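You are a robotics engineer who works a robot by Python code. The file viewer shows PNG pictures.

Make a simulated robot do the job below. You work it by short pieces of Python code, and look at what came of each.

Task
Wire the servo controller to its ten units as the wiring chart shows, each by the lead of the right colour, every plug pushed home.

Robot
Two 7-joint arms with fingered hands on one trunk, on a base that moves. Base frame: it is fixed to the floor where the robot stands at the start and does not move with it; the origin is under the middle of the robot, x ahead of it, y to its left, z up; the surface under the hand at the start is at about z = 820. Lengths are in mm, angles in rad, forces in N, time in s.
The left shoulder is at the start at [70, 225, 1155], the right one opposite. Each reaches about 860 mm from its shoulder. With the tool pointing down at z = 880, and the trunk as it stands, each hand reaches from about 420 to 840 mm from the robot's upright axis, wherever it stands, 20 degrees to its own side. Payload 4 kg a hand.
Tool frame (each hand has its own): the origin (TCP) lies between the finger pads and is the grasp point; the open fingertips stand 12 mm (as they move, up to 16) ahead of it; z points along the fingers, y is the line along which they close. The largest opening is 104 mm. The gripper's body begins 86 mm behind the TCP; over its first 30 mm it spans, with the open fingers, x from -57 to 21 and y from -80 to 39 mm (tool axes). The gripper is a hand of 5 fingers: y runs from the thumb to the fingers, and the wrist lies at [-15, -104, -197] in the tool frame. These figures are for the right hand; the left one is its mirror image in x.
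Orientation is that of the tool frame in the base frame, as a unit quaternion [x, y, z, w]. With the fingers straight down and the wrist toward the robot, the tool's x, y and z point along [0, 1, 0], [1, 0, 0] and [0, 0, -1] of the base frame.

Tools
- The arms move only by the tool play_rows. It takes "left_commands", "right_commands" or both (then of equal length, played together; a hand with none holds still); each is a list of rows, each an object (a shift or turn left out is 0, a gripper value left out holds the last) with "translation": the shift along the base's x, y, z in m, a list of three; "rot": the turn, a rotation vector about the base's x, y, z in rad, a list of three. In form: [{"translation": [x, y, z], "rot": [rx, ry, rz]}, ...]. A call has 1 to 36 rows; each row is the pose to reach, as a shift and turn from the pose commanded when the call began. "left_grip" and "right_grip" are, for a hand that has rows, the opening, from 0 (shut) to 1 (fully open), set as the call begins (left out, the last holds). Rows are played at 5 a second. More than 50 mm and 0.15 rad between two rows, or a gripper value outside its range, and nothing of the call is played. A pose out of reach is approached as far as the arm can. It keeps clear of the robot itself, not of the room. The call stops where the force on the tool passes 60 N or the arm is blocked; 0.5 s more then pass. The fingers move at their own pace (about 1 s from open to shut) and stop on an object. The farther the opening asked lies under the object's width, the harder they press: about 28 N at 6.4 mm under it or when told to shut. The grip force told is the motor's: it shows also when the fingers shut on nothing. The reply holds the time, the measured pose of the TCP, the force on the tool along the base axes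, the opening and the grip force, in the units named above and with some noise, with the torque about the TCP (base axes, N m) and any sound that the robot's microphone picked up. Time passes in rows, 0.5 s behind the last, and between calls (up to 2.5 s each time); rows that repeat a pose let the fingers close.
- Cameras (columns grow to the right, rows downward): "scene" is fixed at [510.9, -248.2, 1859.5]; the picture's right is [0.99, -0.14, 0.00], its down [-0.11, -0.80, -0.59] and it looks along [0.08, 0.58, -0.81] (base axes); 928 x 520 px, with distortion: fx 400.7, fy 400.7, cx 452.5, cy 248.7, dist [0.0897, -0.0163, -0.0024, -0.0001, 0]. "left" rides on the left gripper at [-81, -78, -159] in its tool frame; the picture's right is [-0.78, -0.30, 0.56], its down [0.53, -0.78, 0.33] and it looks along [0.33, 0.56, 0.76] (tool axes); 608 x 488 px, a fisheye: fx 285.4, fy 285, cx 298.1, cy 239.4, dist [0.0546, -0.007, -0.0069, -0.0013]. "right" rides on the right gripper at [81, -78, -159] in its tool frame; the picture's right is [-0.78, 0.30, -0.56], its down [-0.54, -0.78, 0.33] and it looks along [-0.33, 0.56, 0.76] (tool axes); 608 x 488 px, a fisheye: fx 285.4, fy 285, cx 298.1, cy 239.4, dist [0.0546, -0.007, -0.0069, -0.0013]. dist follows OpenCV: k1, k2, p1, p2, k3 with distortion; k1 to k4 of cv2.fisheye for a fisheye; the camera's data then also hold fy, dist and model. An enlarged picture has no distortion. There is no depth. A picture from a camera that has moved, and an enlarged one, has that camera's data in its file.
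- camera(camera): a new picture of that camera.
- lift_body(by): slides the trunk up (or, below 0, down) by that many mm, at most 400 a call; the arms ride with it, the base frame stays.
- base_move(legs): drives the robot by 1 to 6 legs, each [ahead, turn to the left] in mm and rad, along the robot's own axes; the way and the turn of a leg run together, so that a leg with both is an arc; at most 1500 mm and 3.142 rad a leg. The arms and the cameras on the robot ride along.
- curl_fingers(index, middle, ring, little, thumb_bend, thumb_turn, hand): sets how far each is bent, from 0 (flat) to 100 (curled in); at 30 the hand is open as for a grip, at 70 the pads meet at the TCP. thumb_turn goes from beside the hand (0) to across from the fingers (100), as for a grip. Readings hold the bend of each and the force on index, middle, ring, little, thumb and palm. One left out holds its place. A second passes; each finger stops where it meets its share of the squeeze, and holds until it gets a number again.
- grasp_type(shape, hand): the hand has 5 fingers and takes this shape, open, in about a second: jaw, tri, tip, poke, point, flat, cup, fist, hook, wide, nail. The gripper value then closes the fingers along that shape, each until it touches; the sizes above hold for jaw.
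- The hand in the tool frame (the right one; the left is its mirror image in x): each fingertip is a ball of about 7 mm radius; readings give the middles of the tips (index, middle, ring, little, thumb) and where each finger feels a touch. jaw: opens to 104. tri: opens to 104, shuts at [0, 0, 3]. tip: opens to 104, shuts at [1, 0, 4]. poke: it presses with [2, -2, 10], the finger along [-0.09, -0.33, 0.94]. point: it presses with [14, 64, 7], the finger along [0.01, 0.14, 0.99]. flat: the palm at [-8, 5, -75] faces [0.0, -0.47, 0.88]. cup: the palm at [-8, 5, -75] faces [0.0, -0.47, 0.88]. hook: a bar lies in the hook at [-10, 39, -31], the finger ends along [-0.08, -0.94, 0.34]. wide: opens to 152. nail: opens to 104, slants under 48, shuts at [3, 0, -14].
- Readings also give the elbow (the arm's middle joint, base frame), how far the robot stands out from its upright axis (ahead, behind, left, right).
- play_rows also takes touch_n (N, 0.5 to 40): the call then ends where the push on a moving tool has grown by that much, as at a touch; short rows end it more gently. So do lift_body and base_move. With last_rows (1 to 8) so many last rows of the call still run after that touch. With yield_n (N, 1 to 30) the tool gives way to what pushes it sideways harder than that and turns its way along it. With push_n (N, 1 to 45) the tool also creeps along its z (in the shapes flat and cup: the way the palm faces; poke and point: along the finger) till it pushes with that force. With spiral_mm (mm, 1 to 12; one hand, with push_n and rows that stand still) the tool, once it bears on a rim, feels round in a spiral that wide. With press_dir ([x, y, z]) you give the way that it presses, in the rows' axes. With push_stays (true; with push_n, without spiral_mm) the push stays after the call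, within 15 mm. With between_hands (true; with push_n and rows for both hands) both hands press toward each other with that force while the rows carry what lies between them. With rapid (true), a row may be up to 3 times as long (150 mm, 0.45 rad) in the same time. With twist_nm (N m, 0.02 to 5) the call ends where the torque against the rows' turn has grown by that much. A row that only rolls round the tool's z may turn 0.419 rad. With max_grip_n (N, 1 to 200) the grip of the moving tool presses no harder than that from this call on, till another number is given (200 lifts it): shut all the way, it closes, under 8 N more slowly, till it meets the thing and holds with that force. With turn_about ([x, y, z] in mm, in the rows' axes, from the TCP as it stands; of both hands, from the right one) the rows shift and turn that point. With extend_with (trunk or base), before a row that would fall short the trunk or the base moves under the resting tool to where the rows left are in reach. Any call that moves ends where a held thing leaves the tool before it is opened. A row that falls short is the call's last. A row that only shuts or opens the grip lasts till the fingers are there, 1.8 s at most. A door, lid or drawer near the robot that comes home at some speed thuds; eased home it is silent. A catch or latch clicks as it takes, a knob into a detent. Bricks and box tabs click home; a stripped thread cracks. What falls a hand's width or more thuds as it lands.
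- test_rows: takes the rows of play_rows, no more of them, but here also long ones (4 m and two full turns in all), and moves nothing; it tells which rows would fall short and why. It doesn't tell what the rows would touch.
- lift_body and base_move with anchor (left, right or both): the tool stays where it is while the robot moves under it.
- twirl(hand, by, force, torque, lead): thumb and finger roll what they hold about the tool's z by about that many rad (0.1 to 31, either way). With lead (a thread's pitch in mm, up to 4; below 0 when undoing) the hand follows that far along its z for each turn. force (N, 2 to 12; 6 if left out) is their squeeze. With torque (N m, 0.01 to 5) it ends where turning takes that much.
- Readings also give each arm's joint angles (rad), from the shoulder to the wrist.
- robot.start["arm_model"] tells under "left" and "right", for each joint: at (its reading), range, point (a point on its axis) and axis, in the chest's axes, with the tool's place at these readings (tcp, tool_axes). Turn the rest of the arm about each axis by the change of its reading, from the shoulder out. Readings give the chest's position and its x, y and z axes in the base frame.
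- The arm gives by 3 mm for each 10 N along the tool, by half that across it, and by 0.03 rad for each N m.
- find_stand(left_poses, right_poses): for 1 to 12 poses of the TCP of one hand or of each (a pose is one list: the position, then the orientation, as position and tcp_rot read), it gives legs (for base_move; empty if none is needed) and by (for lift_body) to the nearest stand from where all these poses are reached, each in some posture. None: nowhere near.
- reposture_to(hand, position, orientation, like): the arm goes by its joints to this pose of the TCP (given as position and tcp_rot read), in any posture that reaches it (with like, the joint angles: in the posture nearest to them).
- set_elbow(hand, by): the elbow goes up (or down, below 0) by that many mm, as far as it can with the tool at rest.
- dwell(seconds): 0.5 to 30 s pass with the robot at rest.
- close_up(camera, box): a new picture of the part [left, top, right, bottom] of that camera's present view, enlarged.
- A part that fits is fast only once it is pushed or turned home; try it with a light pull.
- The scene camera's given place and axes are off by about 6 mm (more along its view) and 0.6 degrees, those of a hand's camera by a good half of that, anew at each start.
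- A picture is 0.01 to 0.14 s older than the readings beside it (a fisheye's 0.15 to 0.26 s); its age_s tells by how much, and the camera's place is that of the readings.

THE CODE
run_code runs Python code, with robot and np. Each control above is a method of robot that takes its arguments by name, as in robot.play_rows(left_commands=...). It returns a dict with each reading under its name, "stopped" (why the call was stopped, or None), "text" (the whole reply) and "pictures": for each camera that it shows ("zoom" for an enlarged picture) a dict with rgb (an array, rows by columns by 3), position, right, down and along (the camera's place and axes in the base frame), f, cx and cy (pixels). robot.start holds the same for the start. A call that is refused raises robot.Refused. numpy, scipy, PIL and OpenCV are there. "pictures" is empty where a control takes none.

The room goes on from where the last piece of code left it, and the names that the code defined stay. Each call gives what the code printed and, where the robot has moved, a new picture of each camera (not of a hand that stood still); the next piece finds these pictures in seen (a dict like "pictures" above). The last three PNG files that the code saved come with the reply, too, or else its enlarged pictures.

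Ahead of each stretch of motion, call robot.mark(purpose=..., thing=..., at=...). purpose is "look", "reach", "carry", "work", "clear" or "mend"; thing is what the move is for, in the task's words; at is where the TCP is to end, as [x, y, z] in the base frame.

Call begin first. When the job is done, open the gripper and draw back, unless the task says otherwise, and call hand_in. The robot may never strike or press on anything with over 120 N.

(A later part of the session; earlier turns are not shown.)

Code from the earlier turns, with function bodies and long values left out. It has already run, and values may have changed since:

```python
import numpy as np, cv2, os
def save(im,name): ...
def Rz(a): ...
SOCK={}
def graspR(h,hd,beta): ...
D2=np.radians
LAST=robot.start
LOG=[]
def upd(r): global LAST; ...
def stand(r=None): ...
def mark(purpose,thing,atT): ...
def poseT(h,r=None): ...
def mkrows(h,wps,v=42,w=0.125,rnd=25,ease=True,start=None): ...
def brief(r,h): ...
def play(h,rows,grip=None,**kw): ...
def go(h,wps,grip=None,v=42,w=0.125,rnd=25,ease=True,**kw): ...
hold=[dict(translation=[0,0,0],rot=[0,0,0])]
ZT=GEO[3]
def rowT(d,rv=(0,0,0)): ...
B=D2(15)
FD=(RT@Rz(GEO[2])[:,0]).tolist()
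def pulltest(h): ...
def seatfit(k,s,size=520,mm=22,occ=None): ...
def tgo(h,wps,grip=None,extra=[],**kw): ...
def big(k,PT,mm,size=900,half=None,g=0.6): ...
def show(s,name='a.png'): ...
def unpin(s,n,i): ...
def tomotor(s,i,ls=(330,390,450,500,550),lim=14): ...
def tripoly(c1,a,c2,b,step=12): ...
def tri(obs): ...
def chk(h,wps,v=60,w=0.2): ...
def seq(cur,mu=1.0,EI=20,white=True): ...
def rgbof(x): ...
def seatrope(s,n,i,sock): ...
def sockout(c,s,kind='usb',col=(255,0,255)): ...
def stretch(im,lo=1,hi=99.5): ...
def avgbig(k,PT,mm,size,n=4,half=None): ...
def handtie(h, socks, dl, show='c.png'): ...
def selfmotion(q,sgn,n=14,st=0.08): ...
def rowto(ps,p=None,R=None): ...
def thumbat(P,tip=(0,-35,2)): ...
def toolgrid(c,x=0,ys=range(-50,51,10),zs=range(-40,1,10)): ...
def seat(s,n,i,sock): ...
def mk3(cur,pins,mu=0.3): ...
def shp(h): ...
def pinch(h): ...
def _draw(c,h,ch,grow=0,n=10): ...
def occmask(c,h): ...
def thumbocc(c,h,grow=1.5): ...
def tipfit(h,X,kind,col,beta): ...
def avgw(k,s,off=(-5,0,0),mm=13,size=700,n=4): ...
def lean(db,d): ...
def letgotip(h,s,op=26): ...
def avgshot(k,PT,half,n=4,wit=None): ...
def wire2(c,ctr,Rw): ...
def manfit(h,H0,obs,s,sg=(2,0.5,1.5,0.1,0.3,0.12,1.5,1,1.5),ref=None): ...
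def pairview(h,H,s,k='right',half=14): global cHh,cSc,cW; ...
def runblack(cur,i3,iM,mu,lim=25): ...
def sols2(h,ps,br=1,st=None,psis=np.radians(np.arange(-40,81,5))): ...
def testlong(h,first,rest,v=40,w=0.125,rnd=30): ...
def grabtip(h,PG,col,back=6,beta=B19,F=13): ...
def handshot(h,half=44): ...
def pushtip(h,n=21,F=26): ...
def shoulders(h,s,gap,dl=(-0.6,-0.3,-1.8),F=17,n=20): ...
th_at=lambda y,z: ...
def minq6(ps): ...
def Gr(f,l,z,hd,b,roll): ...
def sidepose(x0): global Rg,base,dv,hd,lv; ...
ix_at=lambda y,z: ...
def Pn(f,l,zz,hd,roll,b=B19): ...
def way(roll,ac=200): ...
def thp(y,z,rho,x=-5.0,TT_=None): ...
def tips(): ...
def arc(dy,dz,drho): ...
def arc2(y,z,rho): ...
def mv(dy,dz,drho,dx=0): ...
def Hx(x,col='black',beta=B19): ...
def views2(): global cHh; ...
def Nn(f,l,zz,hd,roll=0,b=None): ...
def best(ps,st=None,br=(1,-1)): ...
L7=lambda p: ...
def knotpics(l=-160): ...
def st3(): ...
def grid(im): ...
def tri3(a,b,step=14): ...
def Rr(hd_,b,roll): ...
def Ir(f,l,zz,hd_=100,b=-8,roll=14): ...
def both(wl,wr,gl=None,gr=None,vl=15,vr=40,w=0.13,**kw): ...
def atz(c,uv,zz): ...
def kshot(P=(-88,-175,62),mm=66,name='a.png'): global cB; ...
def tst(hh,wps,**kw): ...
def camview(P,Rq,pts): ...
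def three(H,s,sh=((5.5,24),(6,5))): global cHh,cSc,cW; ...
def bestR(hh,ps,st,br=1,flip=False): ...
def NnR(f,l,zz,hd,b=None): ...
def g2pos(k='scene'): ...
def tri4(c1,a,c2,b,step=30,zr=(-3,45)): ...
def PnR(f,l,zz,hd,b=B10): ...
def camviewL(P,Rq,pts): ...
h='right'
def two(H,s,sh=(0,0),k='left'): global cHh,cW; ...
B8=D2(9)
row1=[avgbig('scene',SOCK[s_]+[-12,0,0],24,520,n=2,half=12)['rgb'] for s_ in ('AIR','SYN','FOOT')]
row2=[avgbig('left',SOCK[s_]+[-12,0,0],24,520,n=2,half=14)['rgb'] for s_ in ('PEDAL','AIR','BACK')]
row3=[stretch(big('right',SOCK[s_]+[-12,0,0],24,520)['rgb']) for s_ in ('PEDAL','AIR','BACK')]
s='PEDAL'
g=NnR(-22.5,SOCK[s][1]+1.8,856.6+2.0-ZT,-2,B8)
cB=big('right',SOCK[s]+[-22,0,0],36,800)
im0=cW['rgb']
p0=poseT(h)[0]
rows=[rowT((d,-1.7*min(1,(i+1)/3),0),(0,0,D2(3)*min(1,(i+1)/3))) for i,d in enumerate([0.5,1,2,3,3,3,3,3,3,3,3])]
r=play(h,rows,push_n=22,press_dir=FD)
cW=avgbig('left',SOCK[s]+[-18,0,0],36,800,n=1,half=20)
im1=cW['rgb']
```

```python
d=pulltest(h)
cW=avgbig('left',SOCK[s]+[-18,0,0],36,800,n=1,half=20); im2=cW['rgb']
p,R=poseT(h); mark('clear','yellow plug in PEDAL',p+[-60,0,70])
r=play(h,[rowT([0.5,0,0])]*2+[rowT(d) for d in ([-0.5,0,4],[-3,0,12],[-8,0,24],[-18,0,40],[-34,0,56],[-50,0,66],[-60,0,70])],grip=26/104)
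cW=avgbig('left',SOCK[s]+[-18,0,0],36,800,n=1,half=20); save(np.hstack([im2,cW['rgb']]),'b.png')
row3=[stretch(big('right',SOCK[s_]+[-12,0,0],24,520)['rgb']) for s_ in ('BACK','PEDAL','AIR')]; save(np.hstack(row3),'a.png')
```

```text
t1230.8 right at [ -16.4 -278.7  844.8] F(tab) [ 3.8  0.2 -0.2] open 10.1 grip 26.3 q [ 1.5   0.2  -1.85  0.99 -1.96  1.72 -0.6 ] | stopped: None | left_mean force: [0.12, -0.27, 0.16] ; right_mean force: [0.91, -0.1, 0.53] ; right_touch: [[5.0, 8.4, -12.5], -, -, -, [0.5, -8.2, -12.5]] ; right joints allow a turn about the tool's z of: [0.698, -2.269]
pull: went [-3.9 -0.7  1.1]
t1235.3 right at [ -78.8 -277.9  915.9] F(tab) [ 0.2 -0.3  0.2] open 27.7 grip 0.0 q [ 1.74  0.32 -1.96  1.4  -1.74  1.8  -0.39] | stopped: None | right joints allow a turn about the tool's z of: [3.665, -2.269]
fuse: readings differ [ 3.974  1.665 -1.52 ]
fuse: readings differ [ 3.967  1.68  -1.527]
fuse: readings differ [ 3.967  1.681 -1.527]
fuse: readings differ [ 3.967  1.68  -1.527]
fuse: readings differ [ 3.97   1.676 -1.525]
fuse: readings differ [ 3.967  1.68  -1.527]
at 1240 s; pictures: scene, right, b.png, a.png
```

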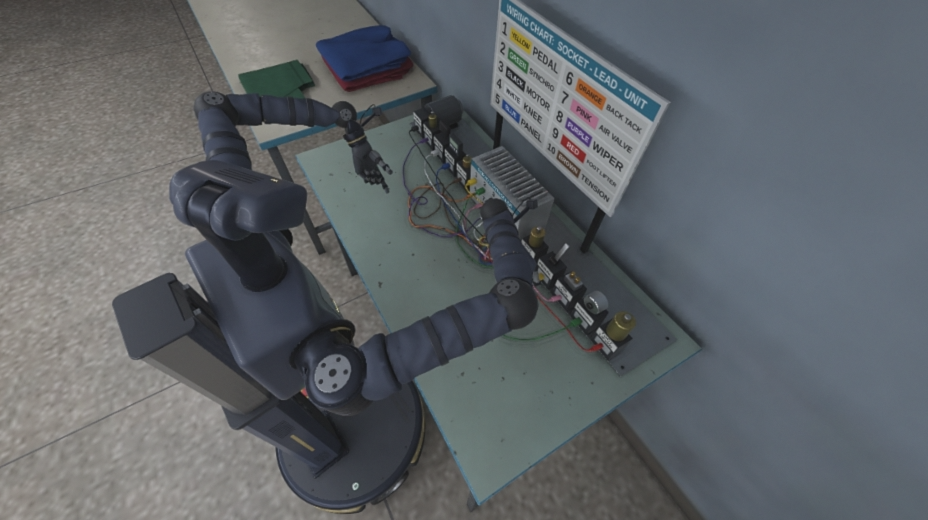

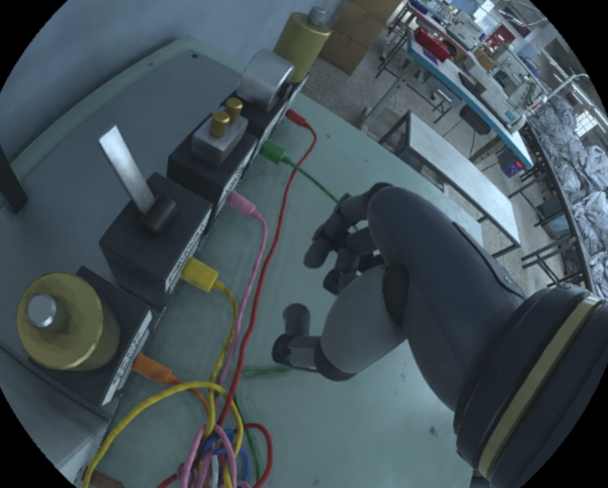

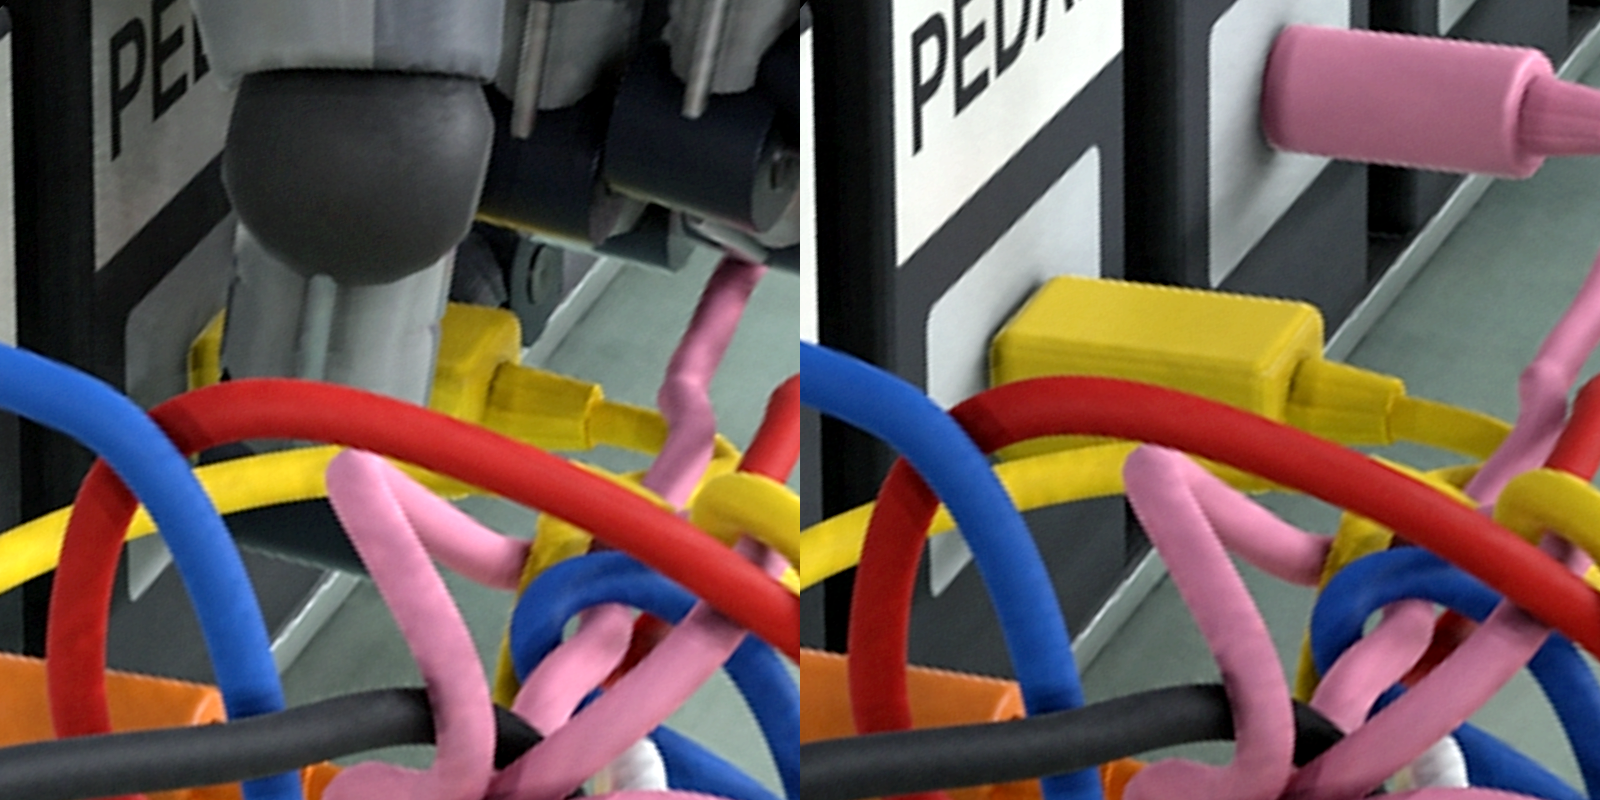

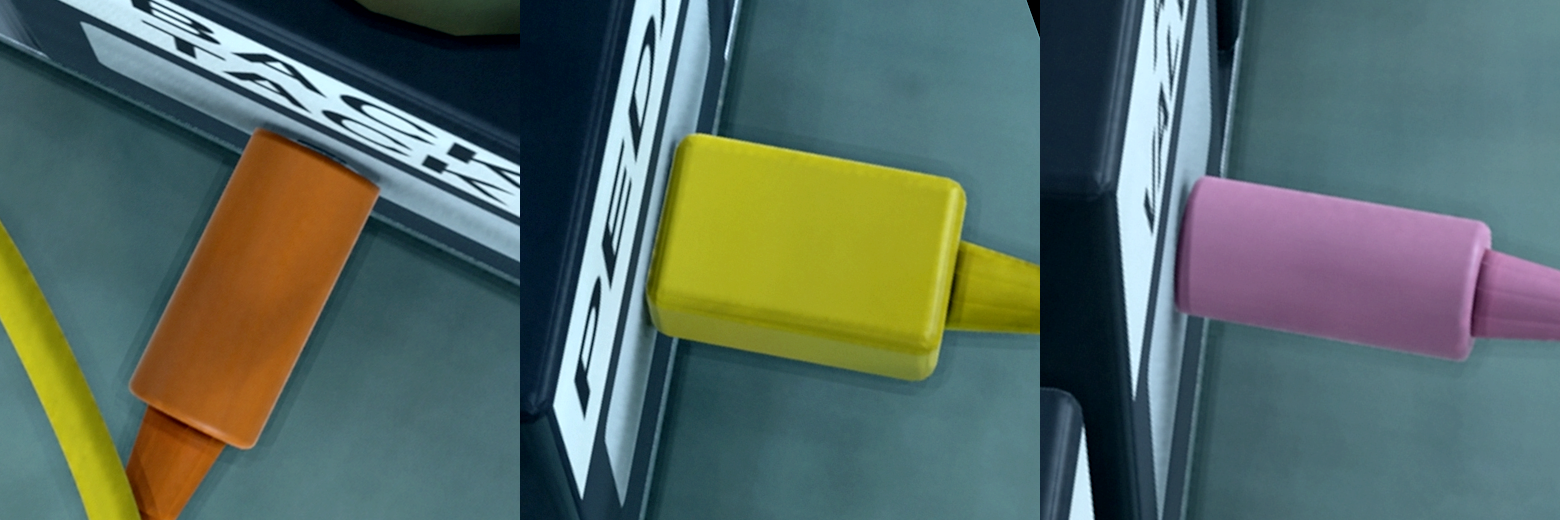

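```python
r1=[stretch(big('left',SOCK[s_]+[-12,0,0],24,400)['rgb']) for s_ in '12345']
r2=[stretch(big('left',SOCK[s_]+[-12,0,0],24,400)['rgb']) for s_ in ('6','7','8','9','10')]
save(np.vstack([np.hstack(r1),np.hstack(r2)]),'a.png')
c=avgbig('left',SOCK['3']+[-12,0,0],26,900,n=2); save(c['rgb'],'b.png')
for s_ in ['1','2','3','4','5','6','7','8','9','10']:
    try: o=seatfit('left',s_)
    except Exception as e: print(s_,e)
```

```text
tie: no socket seen
1 tied False gap 1.92 dz 2.14 yaw 3.1 droop 0.6 [0.32 0.27 0.24]
tie: no socket seen
2 tied False gap 0.87 dz 1.87 yaw 1.8 droop 1.3 [0.29 0.28 0.23]
tie: no socket seen
3 tied False gap 0.85 dz 1.89 yaw 2.9 droop -1.6 [0.31 0.29 0.2 ]
tie: no socket seen
4 tied False gap 0.93 dz 1.22 yaw 3.7 droop -0.1 [0.28 0.29 0.21]
tie: no socket seen
5 tied False gap 0.91 dz 1.07 yaw 2.1 droop 0.4 [0.25 0.29 0.19]
tie: no socket seen
6 tied False gap 0.89 dz 1.77 yaw -0.7 droop 1.5 [0.32 0.26 0.28]
tie: no socket seen
7 tied False gap 0.71 dz 1.72 yaw -0.0 droop 1.1 [0.3  0.27 0.25]
tie: no socket seen
8 tied False gap 0.96 dz 1.69 yaw -0.4 droop 0.5 [0.3  0.28 0.23]
tie: no socket seen
9 tied False gap 1.05 dz 1.34 yaw -0.1 droop 2.3 [0.29 0.29 0.23]
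tie: no socket seen
10 tied False gap 0.82 dz 1.47 yaw -0.6 droop 2.2 [0.28 0.29 0.2 ]
at 1266 s; pictures: a.png, b.png
```

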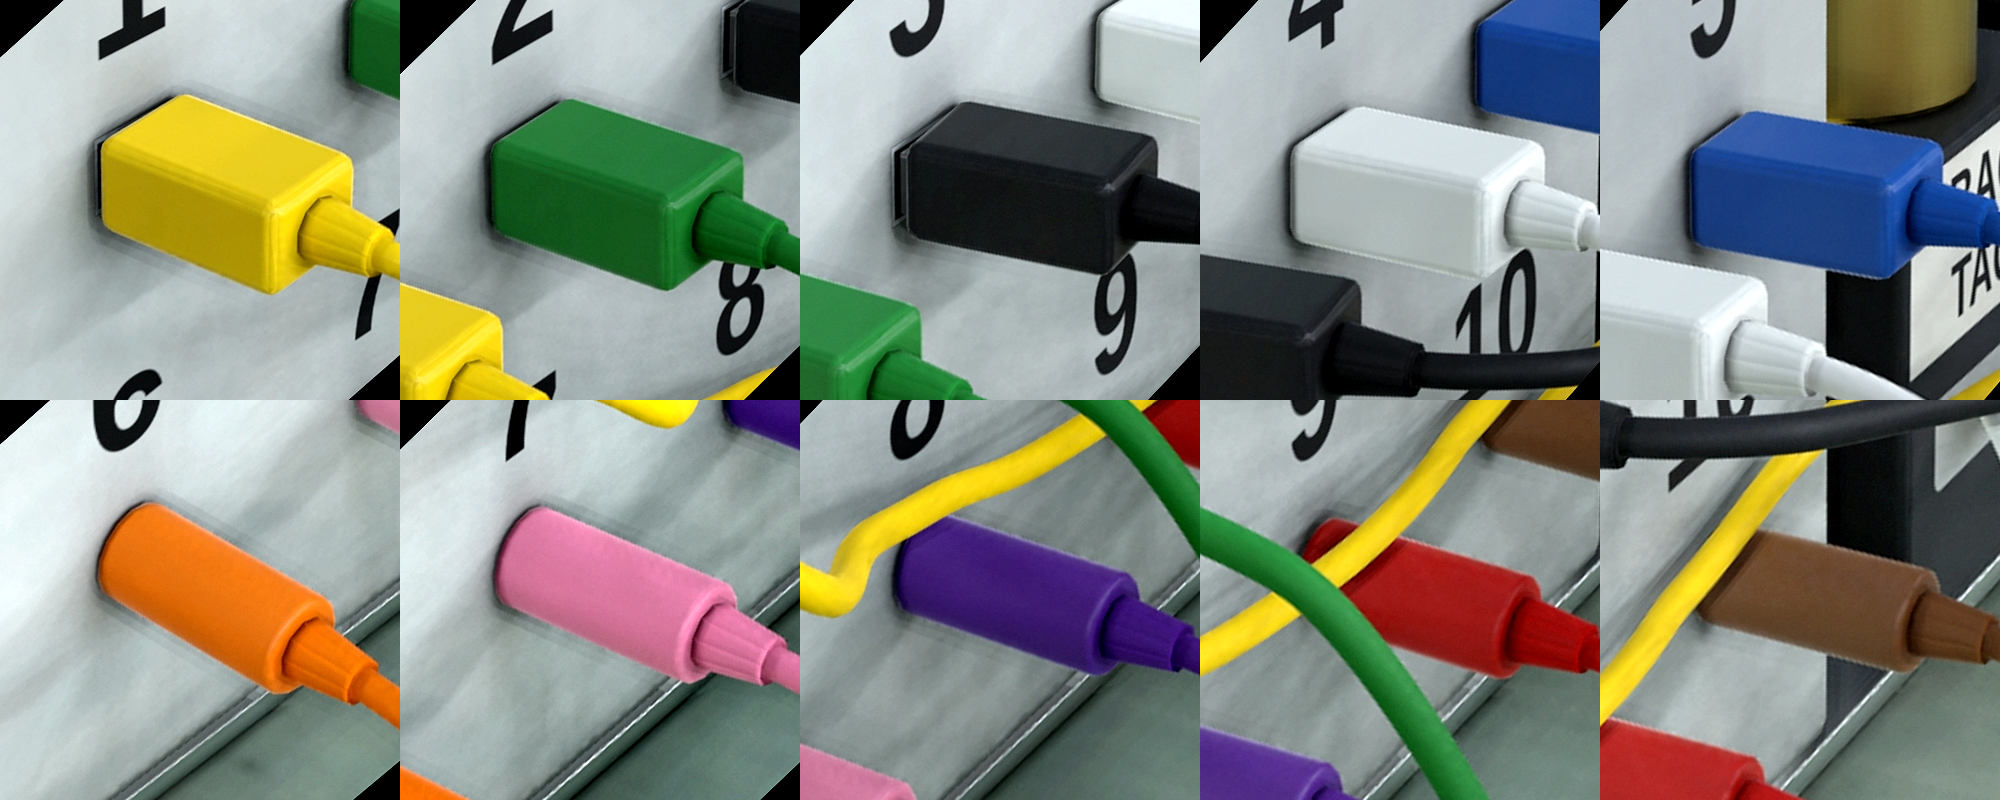

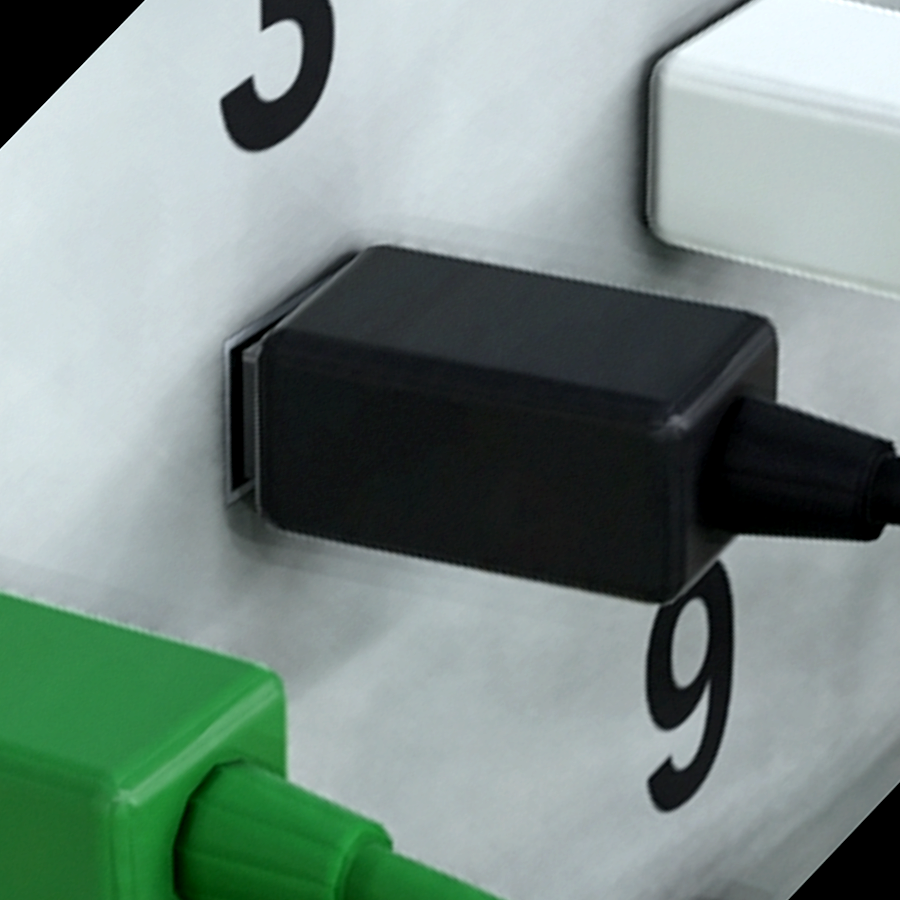

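```python
r1=[avgbig('scene',SOCK[s_]+[-12,0,0],22,400,n=2,half=9)['rgb'] for s_ in ('MOTOR','WIPER','KNEE','PANEL','TENS')]
r2=[stretch(big('left',SOCK[s_]+[-12,0,0],22,400)['rgb']) for s_ in ('PANEL','TENS')]
r2+=[avgbig('scene',SOCK[s_]+[-12,0,0],22,400,n=2,half=10)['rgb'] for s_ in ('1','2','3')]
save(np.vstack([np.hstack(r1),np.hstack(r2)]),'a.png')
def NnL(f,l,zz,hd,b=None):
    Rq=graspR('left',D2(hd),B if b is None else b); return np.array([f,l,ZT+zz])-Rq@np.array([-4,0,-14.]),Rq
st1=stand()
for hd_ in (-0.5,-0.65,-0.8,-0.95):
    st=np.array([st1[0],st1[1],hd_,st1[3]]); print('heading',hd_)
    for nm,ps in [('3 up',NnL(-50,-4,150,0)),('3',NnL(-25,-4,110,0)),('1',NnL(-25,96,110,0)),('MOTOR',NnL(-20,516,40,0))]:
        print('   ',nm,bestR('left',ps,st,1,True),'|',bestR('left',ps,st,1,False))
print([ (round(L['clock']),L['left_joint angles'],poseT('left',L)[0].round(),stand(L).round(2)) for L in LOG if 'left_mean force' in L and np.linalg.norm(L['left_mean force'])>14 and poseT('left',L)[0][2]>900][-4:])
```

```text
heading -0.5
    3 up psi 35 q [-0.8   2.25  0.5   1.86 -1.67  1.59 -0.25] mg 0.32 | psi 20 q [ 2.11  1.05 -2.29  1.86 -1.83  1.81 -0.29] mg 0.20
    3 psi 40 q [-0.92  2.31  0.47  1.74 -1.69  1.48 -0.25] mg 0.23 | psi 20 q [ 1.93  1.03 -2.2   1.74 -1.9   1.74 -0.31] mg 0.26
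    1 psi 35 q [-0.71  2.07  0.27  1.79 -1.85  1.45 -0.41] mg 0.44 | psi 14 q [ 2.06  1.3  -2.3   1.79 -2.06  1.71 -0.51] mg 0.27
    MOTOR psi 50 q [-0.92  1.68  0.03  0.69 -1.5   0.7  -1.54] mg 0.24 | psi 5 q [-0.23  1.42  0.09  0.69 -2.17  0.95 -1.63] mg 0.65
heading -0.65
    3 up psi 35 q [-0.48  2.11  0.14  1.97 -1.7   1.58 -0.23] mg 0.43 | psi 10 q [ 2.22  1.35 -2.32  1.97 -1.95  1.94 -0.33] mg 0.07
    3 psi 35 q [-0.69  2.08  0.26  1.86 -1.77  1.53 -0.24] mg 0.46 | psi 14 q [ 2.08  1.3  -2.32  1.86 -1.98  1.81 -0.32] mg 0.20
    1 psi 35 q [-0.21  1.97 -0.27  1.88 -1.89  1.43 -0.4 ] mg 0.58 | psi 0 q [-0.64  1.48  0.55  1.88 -2.26  1.88 -0.64] mg 0.13
    MOTOR psi 55 q [ 0.89  1.68 -1.87  0.65 -1.35  0.64 -1.65] mg 0.61 | psi -14 q [-0.69  1.23  0.91  0.65 -2.41  1.   -1.8 ] mg 0.45
heading -0.8
    3 up psi 35 q [-0.01  2.06 -0.37  2.05 -1.74  1.56 -0.24] mg 0.45 | none
    3 psi 40 q [-0.24  2.04 -0.29  1.95 -1.77  1.44 -0.22] mg 0.52 | psi 0 q [-0.68  1.48  0.59  1.95 -2.18  1.99 -0.45] mg 0.02
    1 psi 35 q [ 0.38  2.   -0.91  1.94 -1.93  1.4  -0.43] mg 0.57 | psi 75 q [ 2.82  0.75  2.39  1.94 -1.61  0.83 -0.3 ] mg 0.15
    MOTOR psi -14 q [ 2.19  2.   -1.94  0.5  -2.34  0.92 -1.93] mg 0.46 | psi -20 q [-0.9   1.14  1.24  0.5  -2.42  0.93 -1.95] mg 0.25
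heading -0.95
    3 up psi 29 q [ 0.56  2.08 -0.94  2.11 -1.82  1.61 -0.29] mg 0.40 | psi 75 q [ 2.95  0.61  2.35  2.11 -1.47  0.91 -0.24] mg 0.02
    3 psi 35 q [ 0.38  2.01 -0.9   2.01 -1.86  1.49 -0.26] mg 0.50 | psi 75 q [ 2.83  0.72  2.4   2.01 -1.53  0.89 -0.18] mg 0.14
    1 psi 25 q [ 1.03  2.12 -1.46  1.97 -2.05  1.5  -0.54] mg 0.45 | psi -14 q [-1.08  0.95  1.21  1.97 -2.49  1.96 -0.92] mg 0.05
    MOTOR none | none
[(748, [1.984, 1.101, -2.225, 1.696, -1.923, 1.7, -0.449], array([-16.,  48., 932.]), array([-691.21, -173.1 ,   -0.47, 1154.1 ])), (750, [1.976, 1.087, -2.222, 1.667, -1.92, 1.693, -0.461], array([-11.,  48., 932.]), array([-693.46, -175.42,   -0.47, 1154.  ])), (849, [1.969, 0.904, -2.288, 1.681, -1.925, 1.712, -0.333], array([-10.,  -4., 934.]), array([-692.39, -174.67,   -0.47, 1153.1 ])), (864, [1.951, 1.122, -2.25, 1.801, -2.019, 1.693, -0.314], array([-31.,  47., 914.]), array([-693.43, -172.19,   -0.47, 1152.9 ]))]
at 1284 s; pictures: a.png
```

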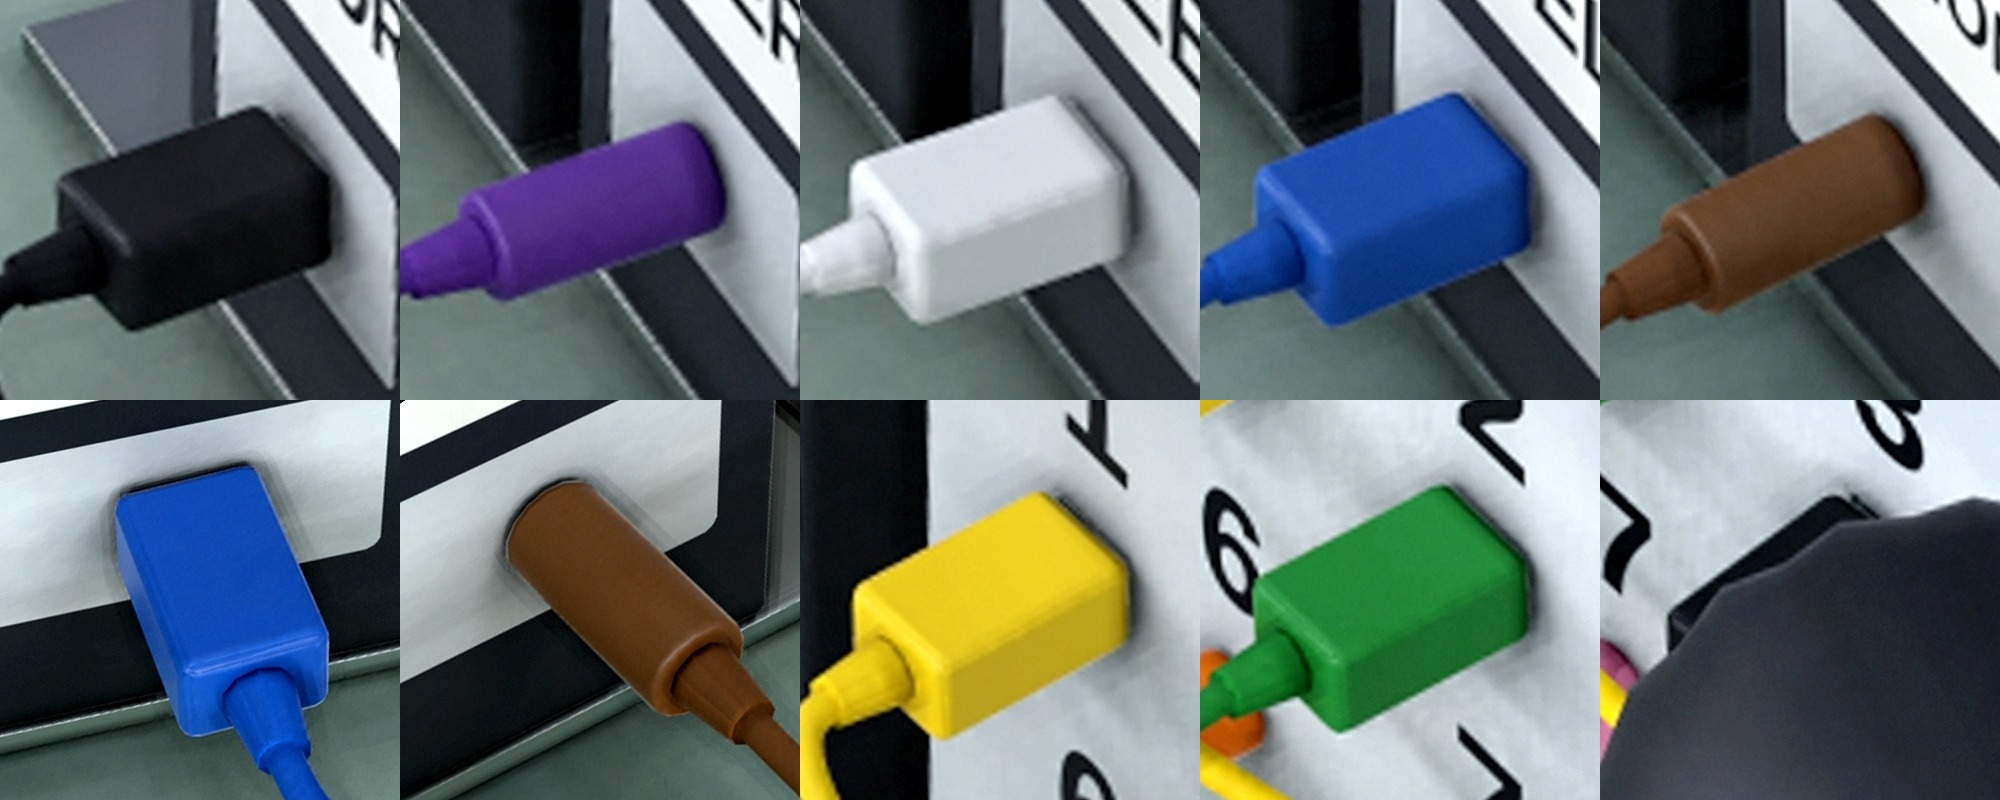

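```python
h='left'; st1=stand(); dth=-0.62-st1[2]; print(st1,dth)
tgtP,tgtR=NnL(-72,-6,160,0)
c0=np.array([st1[0],st1[1],0]); Q=Rz(-dth); preP,preR=Q@(tgtP-c0)+c0,Q@tgtR; print(preP)
pr_,Rr0=poseT('right')
L_=mkrows('left',[(preP,preR)],v=42,w=0.13); R_=mkrows('right',[(pr_+[-50,-10,45],Rr0)],v=14); n=max(len(L_),len(R_)); L_+=[L_[-1]]*(n-len(L_)); R_+=[R_[-1]]*(n-len(R_))
print(n,np.degrees(np.linalg.norm(L_[-1]['rot'])))
t=robot.test_rows(left_commands=L_,right_commands=R_)['text']; print(t[:300])
if 'every row' in t:
    mark('mend','black plug in socket 3: press it home again',NnL(-36,-4,110,0)[0])
    r=upd(robot.grasp_type(shape='nail',hand='left'))
    r=upd(robot.play_rows(left_commands=L_,right_commands=R_,left_grip=22/104,right_grip=1.0)); brief(r,'left'); brief(r,'right')
```

```text
[-688.762 -173.451    0.116 1147.2  ] -0.7363710404673164
[-344.435  364.674  964.046]
13 80.57328673231598
every row is in reach
left fingertips at the last pose, as now bent (base frame): [[244.0, 822.0, 960.0], [291.0, 777.0, 1007.0], [285.0, 759.0, 1011.0], [281.0, 746.0, 1014.0], [349.0, 772.0, 961.0]]
right fingertips at the last pose, as now bent (base frame): [[751.0, 256.0, 974.0], [726.0, 273.0,
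t1290.6 left at [-344.8  363.3  962.9] F(tab) [-0.1 -0.1  0.1] open 22.0 grip 0.0 q [-0.46  2.33  0.04  2.03 -1.56  1.4  -0.17] | stopped: None | left joints allow a turn about the tool's z of: [3.84, -6.283] ; right joints allow a turn about the tool's z of: [3.665, -2.269]
t1290.6 right at [-127.6 -288.   959.9] F(tab) [0.2 0.1 0.4] open 98.6 grip 0.0 q [ 1.92  0.38 -2.04  1.64 -1.58  1.8  -0.26] | stopped: None | left joints allow a turn about the tool's z of: [3.84, -6.283] ; right joints allow a turn about the tool's z of: [3.665, -2.269]
at 1291 s; pictures: scene, right, left
```

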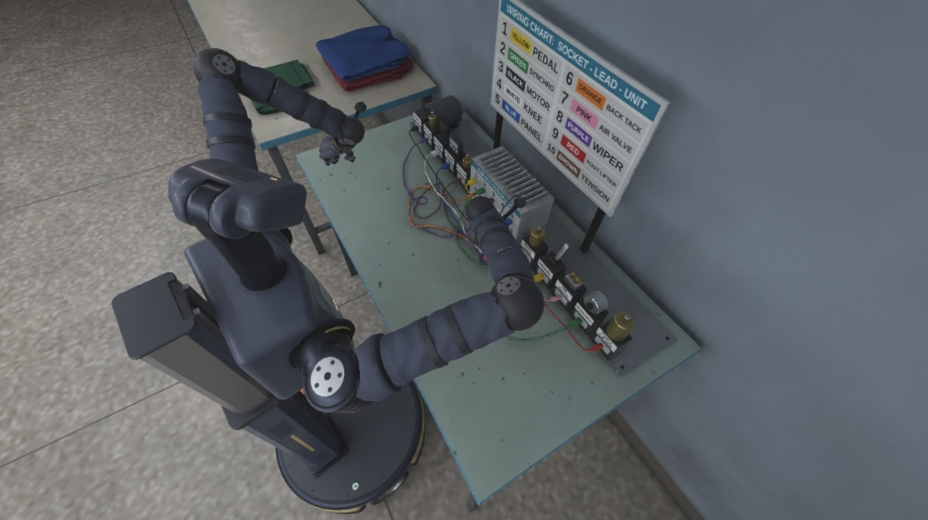

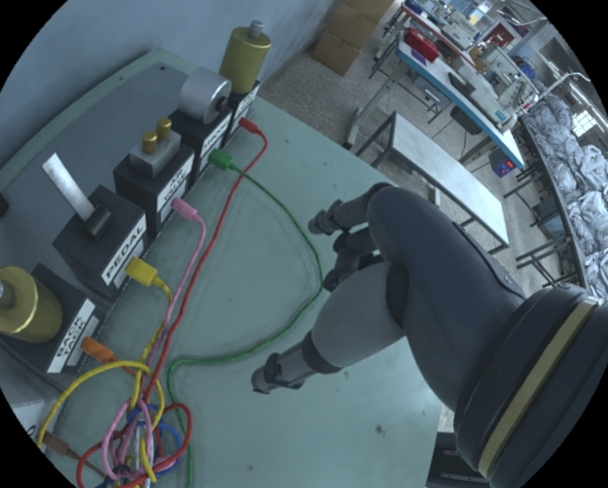

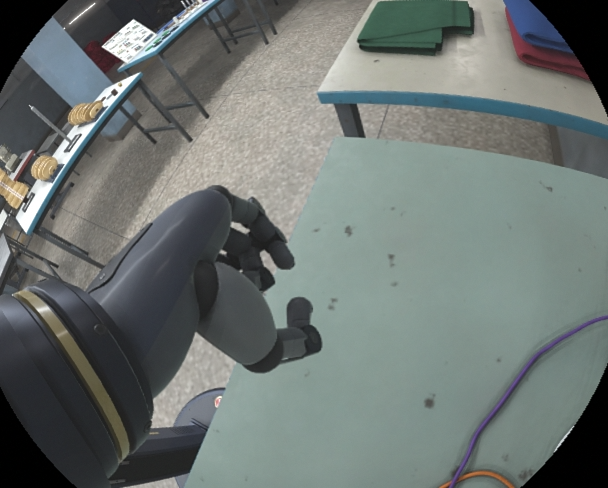

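```python
r=upd(robot.base_move(legs=[[0,round(float(dth),3)]])); brief(r,'left'); brief(r,'right'); print(stand())
cB=big('left',SOCK['3']+[-22,0,0],50,900); save(grid(stretch(cB['rgb'])),'a.png')
for s_ in ['2','3','4']: o=seatfit('left',s_)
```

```text
t1293.5 left at [-75.7  -1.2 963.8] F(tab) [-0.5 -0.3  0.9] open 22.0 grip 0.1 q [-0.46  2.33  0.04  2.03 -1.56  1.4  -0.18] | stopped: None | 
t1293.5 right at [-344.6 -630.4  959.9] F(tab) [0.  0.3 0.9] open 98.5 grip 0.0 q [ 1.92  0.38 -2.04  1.64 -1.58  1.8  -0.26] | stopped: None | 
[-689.76  -172.72    -0.608 1150.3  ]
tie: no socket seen
2 tied False gap -0.57 dz 0.41 yaw -0.2 droop 0.4 [0.08 0.22 0.37]
tie: no socket seen
3 tied False gap -1.49 dz -0.69 yaw 2.7 droop 0.9 [0.14 0.19 0.48]
tie: no socket seen
4 tied False gap -0.73 dz -0.11 yaw -0.4 droop 3.3 [0.09 0.13 0.54]
at 1293 s; pictures: scene, right, left, a.png
```

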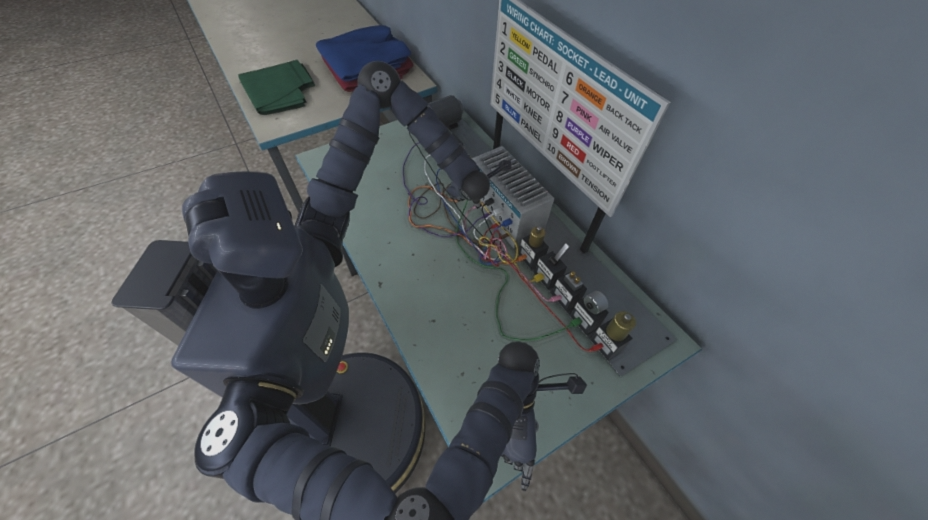

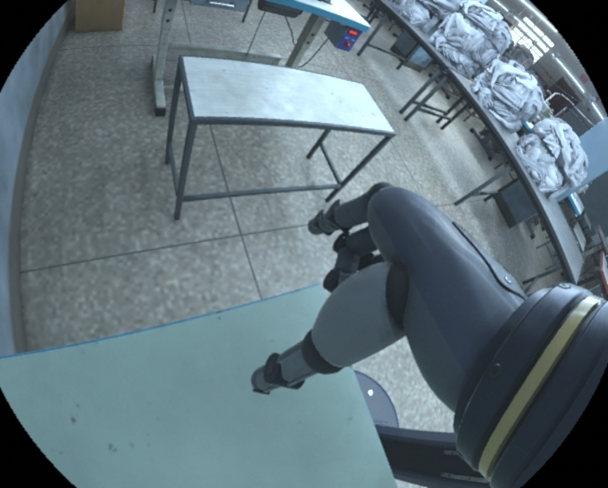

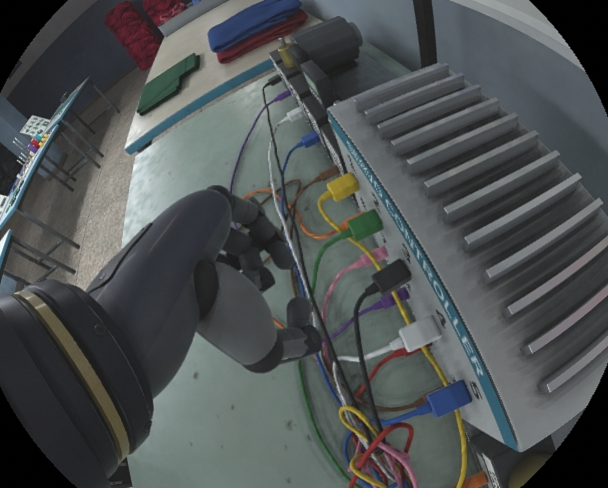

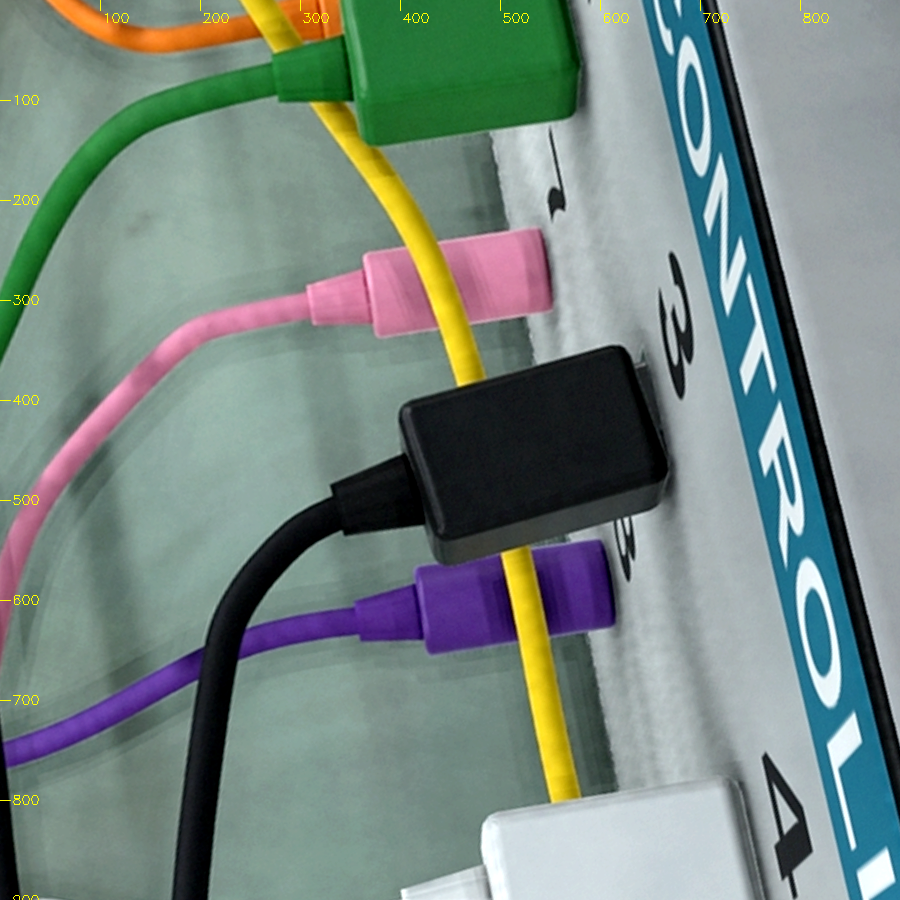

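```python
s='3'; print(SOCK[s]); sl=atz(cB,(360,500),SOCK[s][2]-ZT); print(sl,atz(cB,(420,487),SOCK[s][2]-ZT))
print(handtie(h,['2','4'],[-0.6,0,0],show=None) if False else '')
tp=np.array(LAST[h+'_fingertips']); ym=(tp[0][1]+tp[4][1])/2; print(ym)
g=NnL(-37.5,sl[1]+0.8-ym,SOCK[s][2]+1.5-ZT,4)
r=tgo(h,[(g[0]+[-3,0,22],g[1]),g],grip=15/104,v=10,w=0.04,rnd=8,touch_n=4)
cB=big('left',SOCK['3']+[-30,0,0],50,900); save(stretch(cB['rgb']),'a.png')
```

```text
[  0.891  -4.454 927.488]
[-31.9  -8.6 108.9] [-25.1  -8.2 108.9]

-0.4499999999999993
t1296.7 left at [-38.2  -5.9 915.8] F(tab) [ 0.3 -0.1 -0.7] open 14.9 grip 0.0 q [-0.72  2.31  0.17  1.84 -1.58  1.38 -0.15] | stopped: None | left joints allow a turn about the tool's z of: [4.189, -6.283]
at 1297 s; pictures: scene, left, a.png
```

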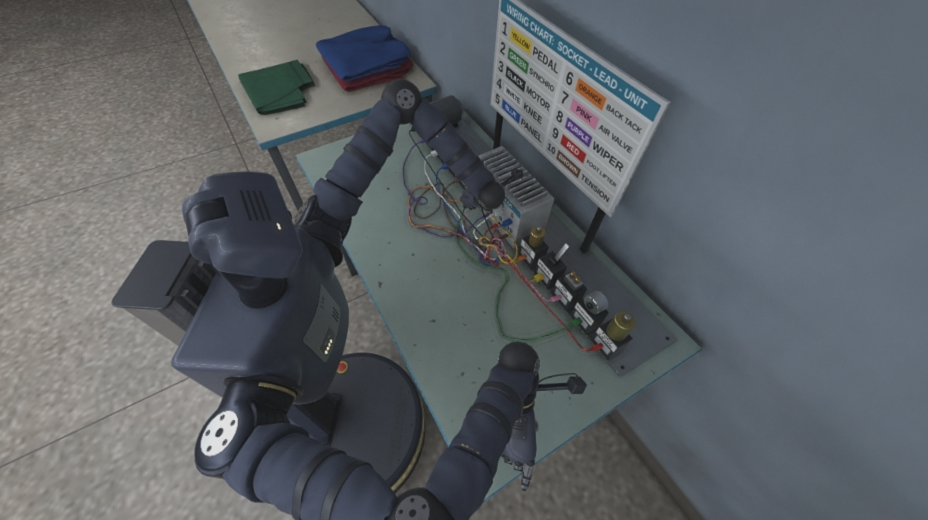

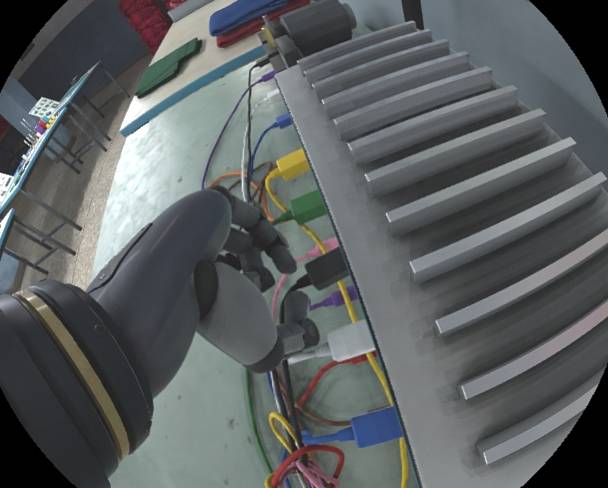

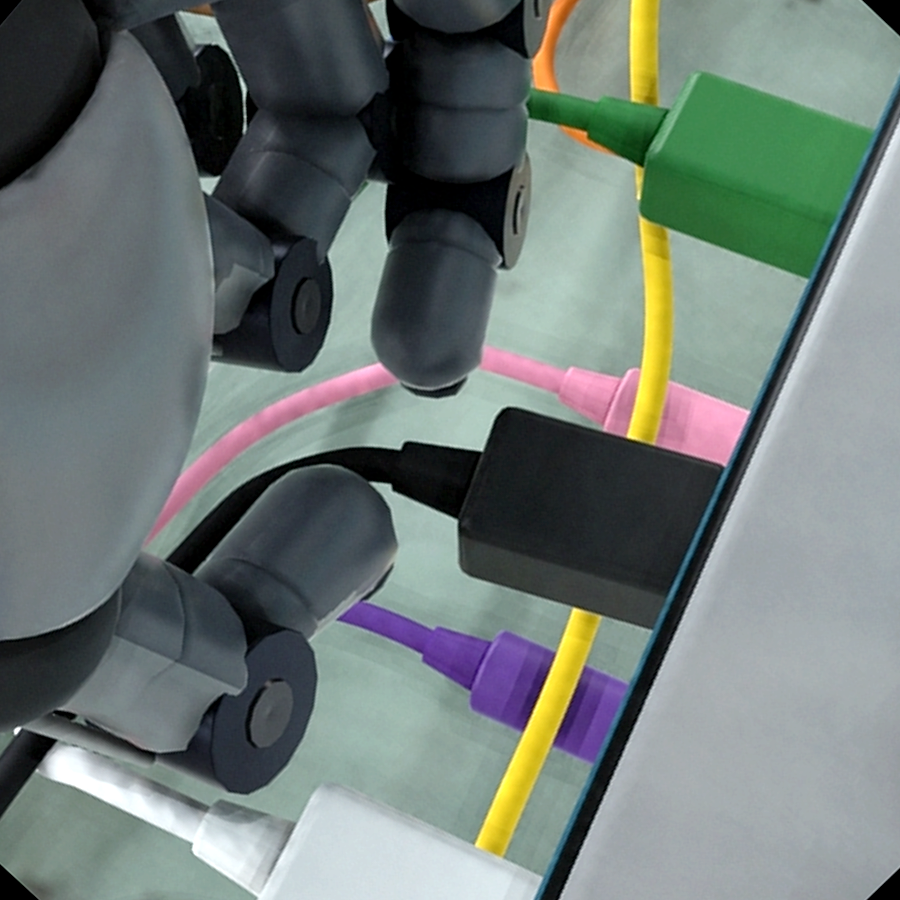

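```python
r=play(h,[rowT([2,0,-0.3]),rowT([3.5,0,-0.6]),rowT([3.5,0,-0.6]),rowT([3.5,0,-0.6])],grip=0.0,max_grip_n=20)
print(r[h+'_fingertips'][0],r[h+'_fingertips'][4],r[h+'_finger forces'])
p,R=poseT(h); p0=p; dl_=SOCK[s][1]+0.3-(p+R@np.array([-4,(r[h+'_fingertips'][0][1]+r[h+'_fingertips'][4][1])/2,-14]))[1]; print('shift',dl_)
rows=[rowT((d,dl_*min(1,(i+1)/4),0),(0,0,D2(-4.5)*min(1,(i+1)/4))) for i,d in enumerate([0.5,1,1.5,2,3,3,3,3,3,3,3])]
r=play(h,rows,push_n=23,press_dir=FD); print((poseT(h)[0]-p0).round(1),r[h+'_fingertips'][0],r[h+'_fingertips'][4],r[h+'_finger forces'])
cB=big('left',SOCK['3']+[-30,0,0],40,800); cS=avgbig('scene',SOCK['3']+[-18,0,0],40,800,n=2); save(np.hstack([stretch(cB['rgb']),cS['rgb']]),'a.png')
```

```text
t1297.9 left at [-34.5  -6.3 914.3] F(tab) [ 0.3 -0.2 -0.6] open 2.7 grip 11.9 q [-0.73  2.31  0.17  1.83 -1.58  1.37 -0.15] | stopped: None | left_mean force: [-0.44, -0.22, 0.32] ; left_touch: [[-4.1, 1.9, -13.8], -, -, -, [-2.6, -6.1, -15.2]] ; right_mean force: [0.12, -0.2, -0.35] ; left joints allow a turn about the tool's z of: [4.189, -6.283]
[-3.9, 4.5, -13.5] [-2.3, -11.1, -15.8] [7.8, 0.0, 0.1, 0.0, 5.9, 0.0]
shift 5.329437572540871
t1300.2 left at [-32.6  -3.8 915.9] F(tab) [-23.4  -4.4   0.5] open 0.4 grip 20.4 q [-0.71  2.29  0.14  1.84 -1.64  1.34 -0.21] | stopped: None | left_mean force: [-19.29, -12.53, 0.15] ; left_touch: [[-6.1, 0.9, -12.0], -, -, -, [-1.8, -6.4, -15.0]] ; right_mean force: [0.22, -0.21, 0.22] ; left joints allow a turn about the tool's z of: [4.189, -2.793]
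[1.9 2.5 1.6] [-3.9, 4.5, -13.5] [-0.5, -11.1, -15.5] [28.6, 0.0, 0.1, 0.1, 13.6, 0.1]
at 1300 s; pictures: scene, left, a.png
```

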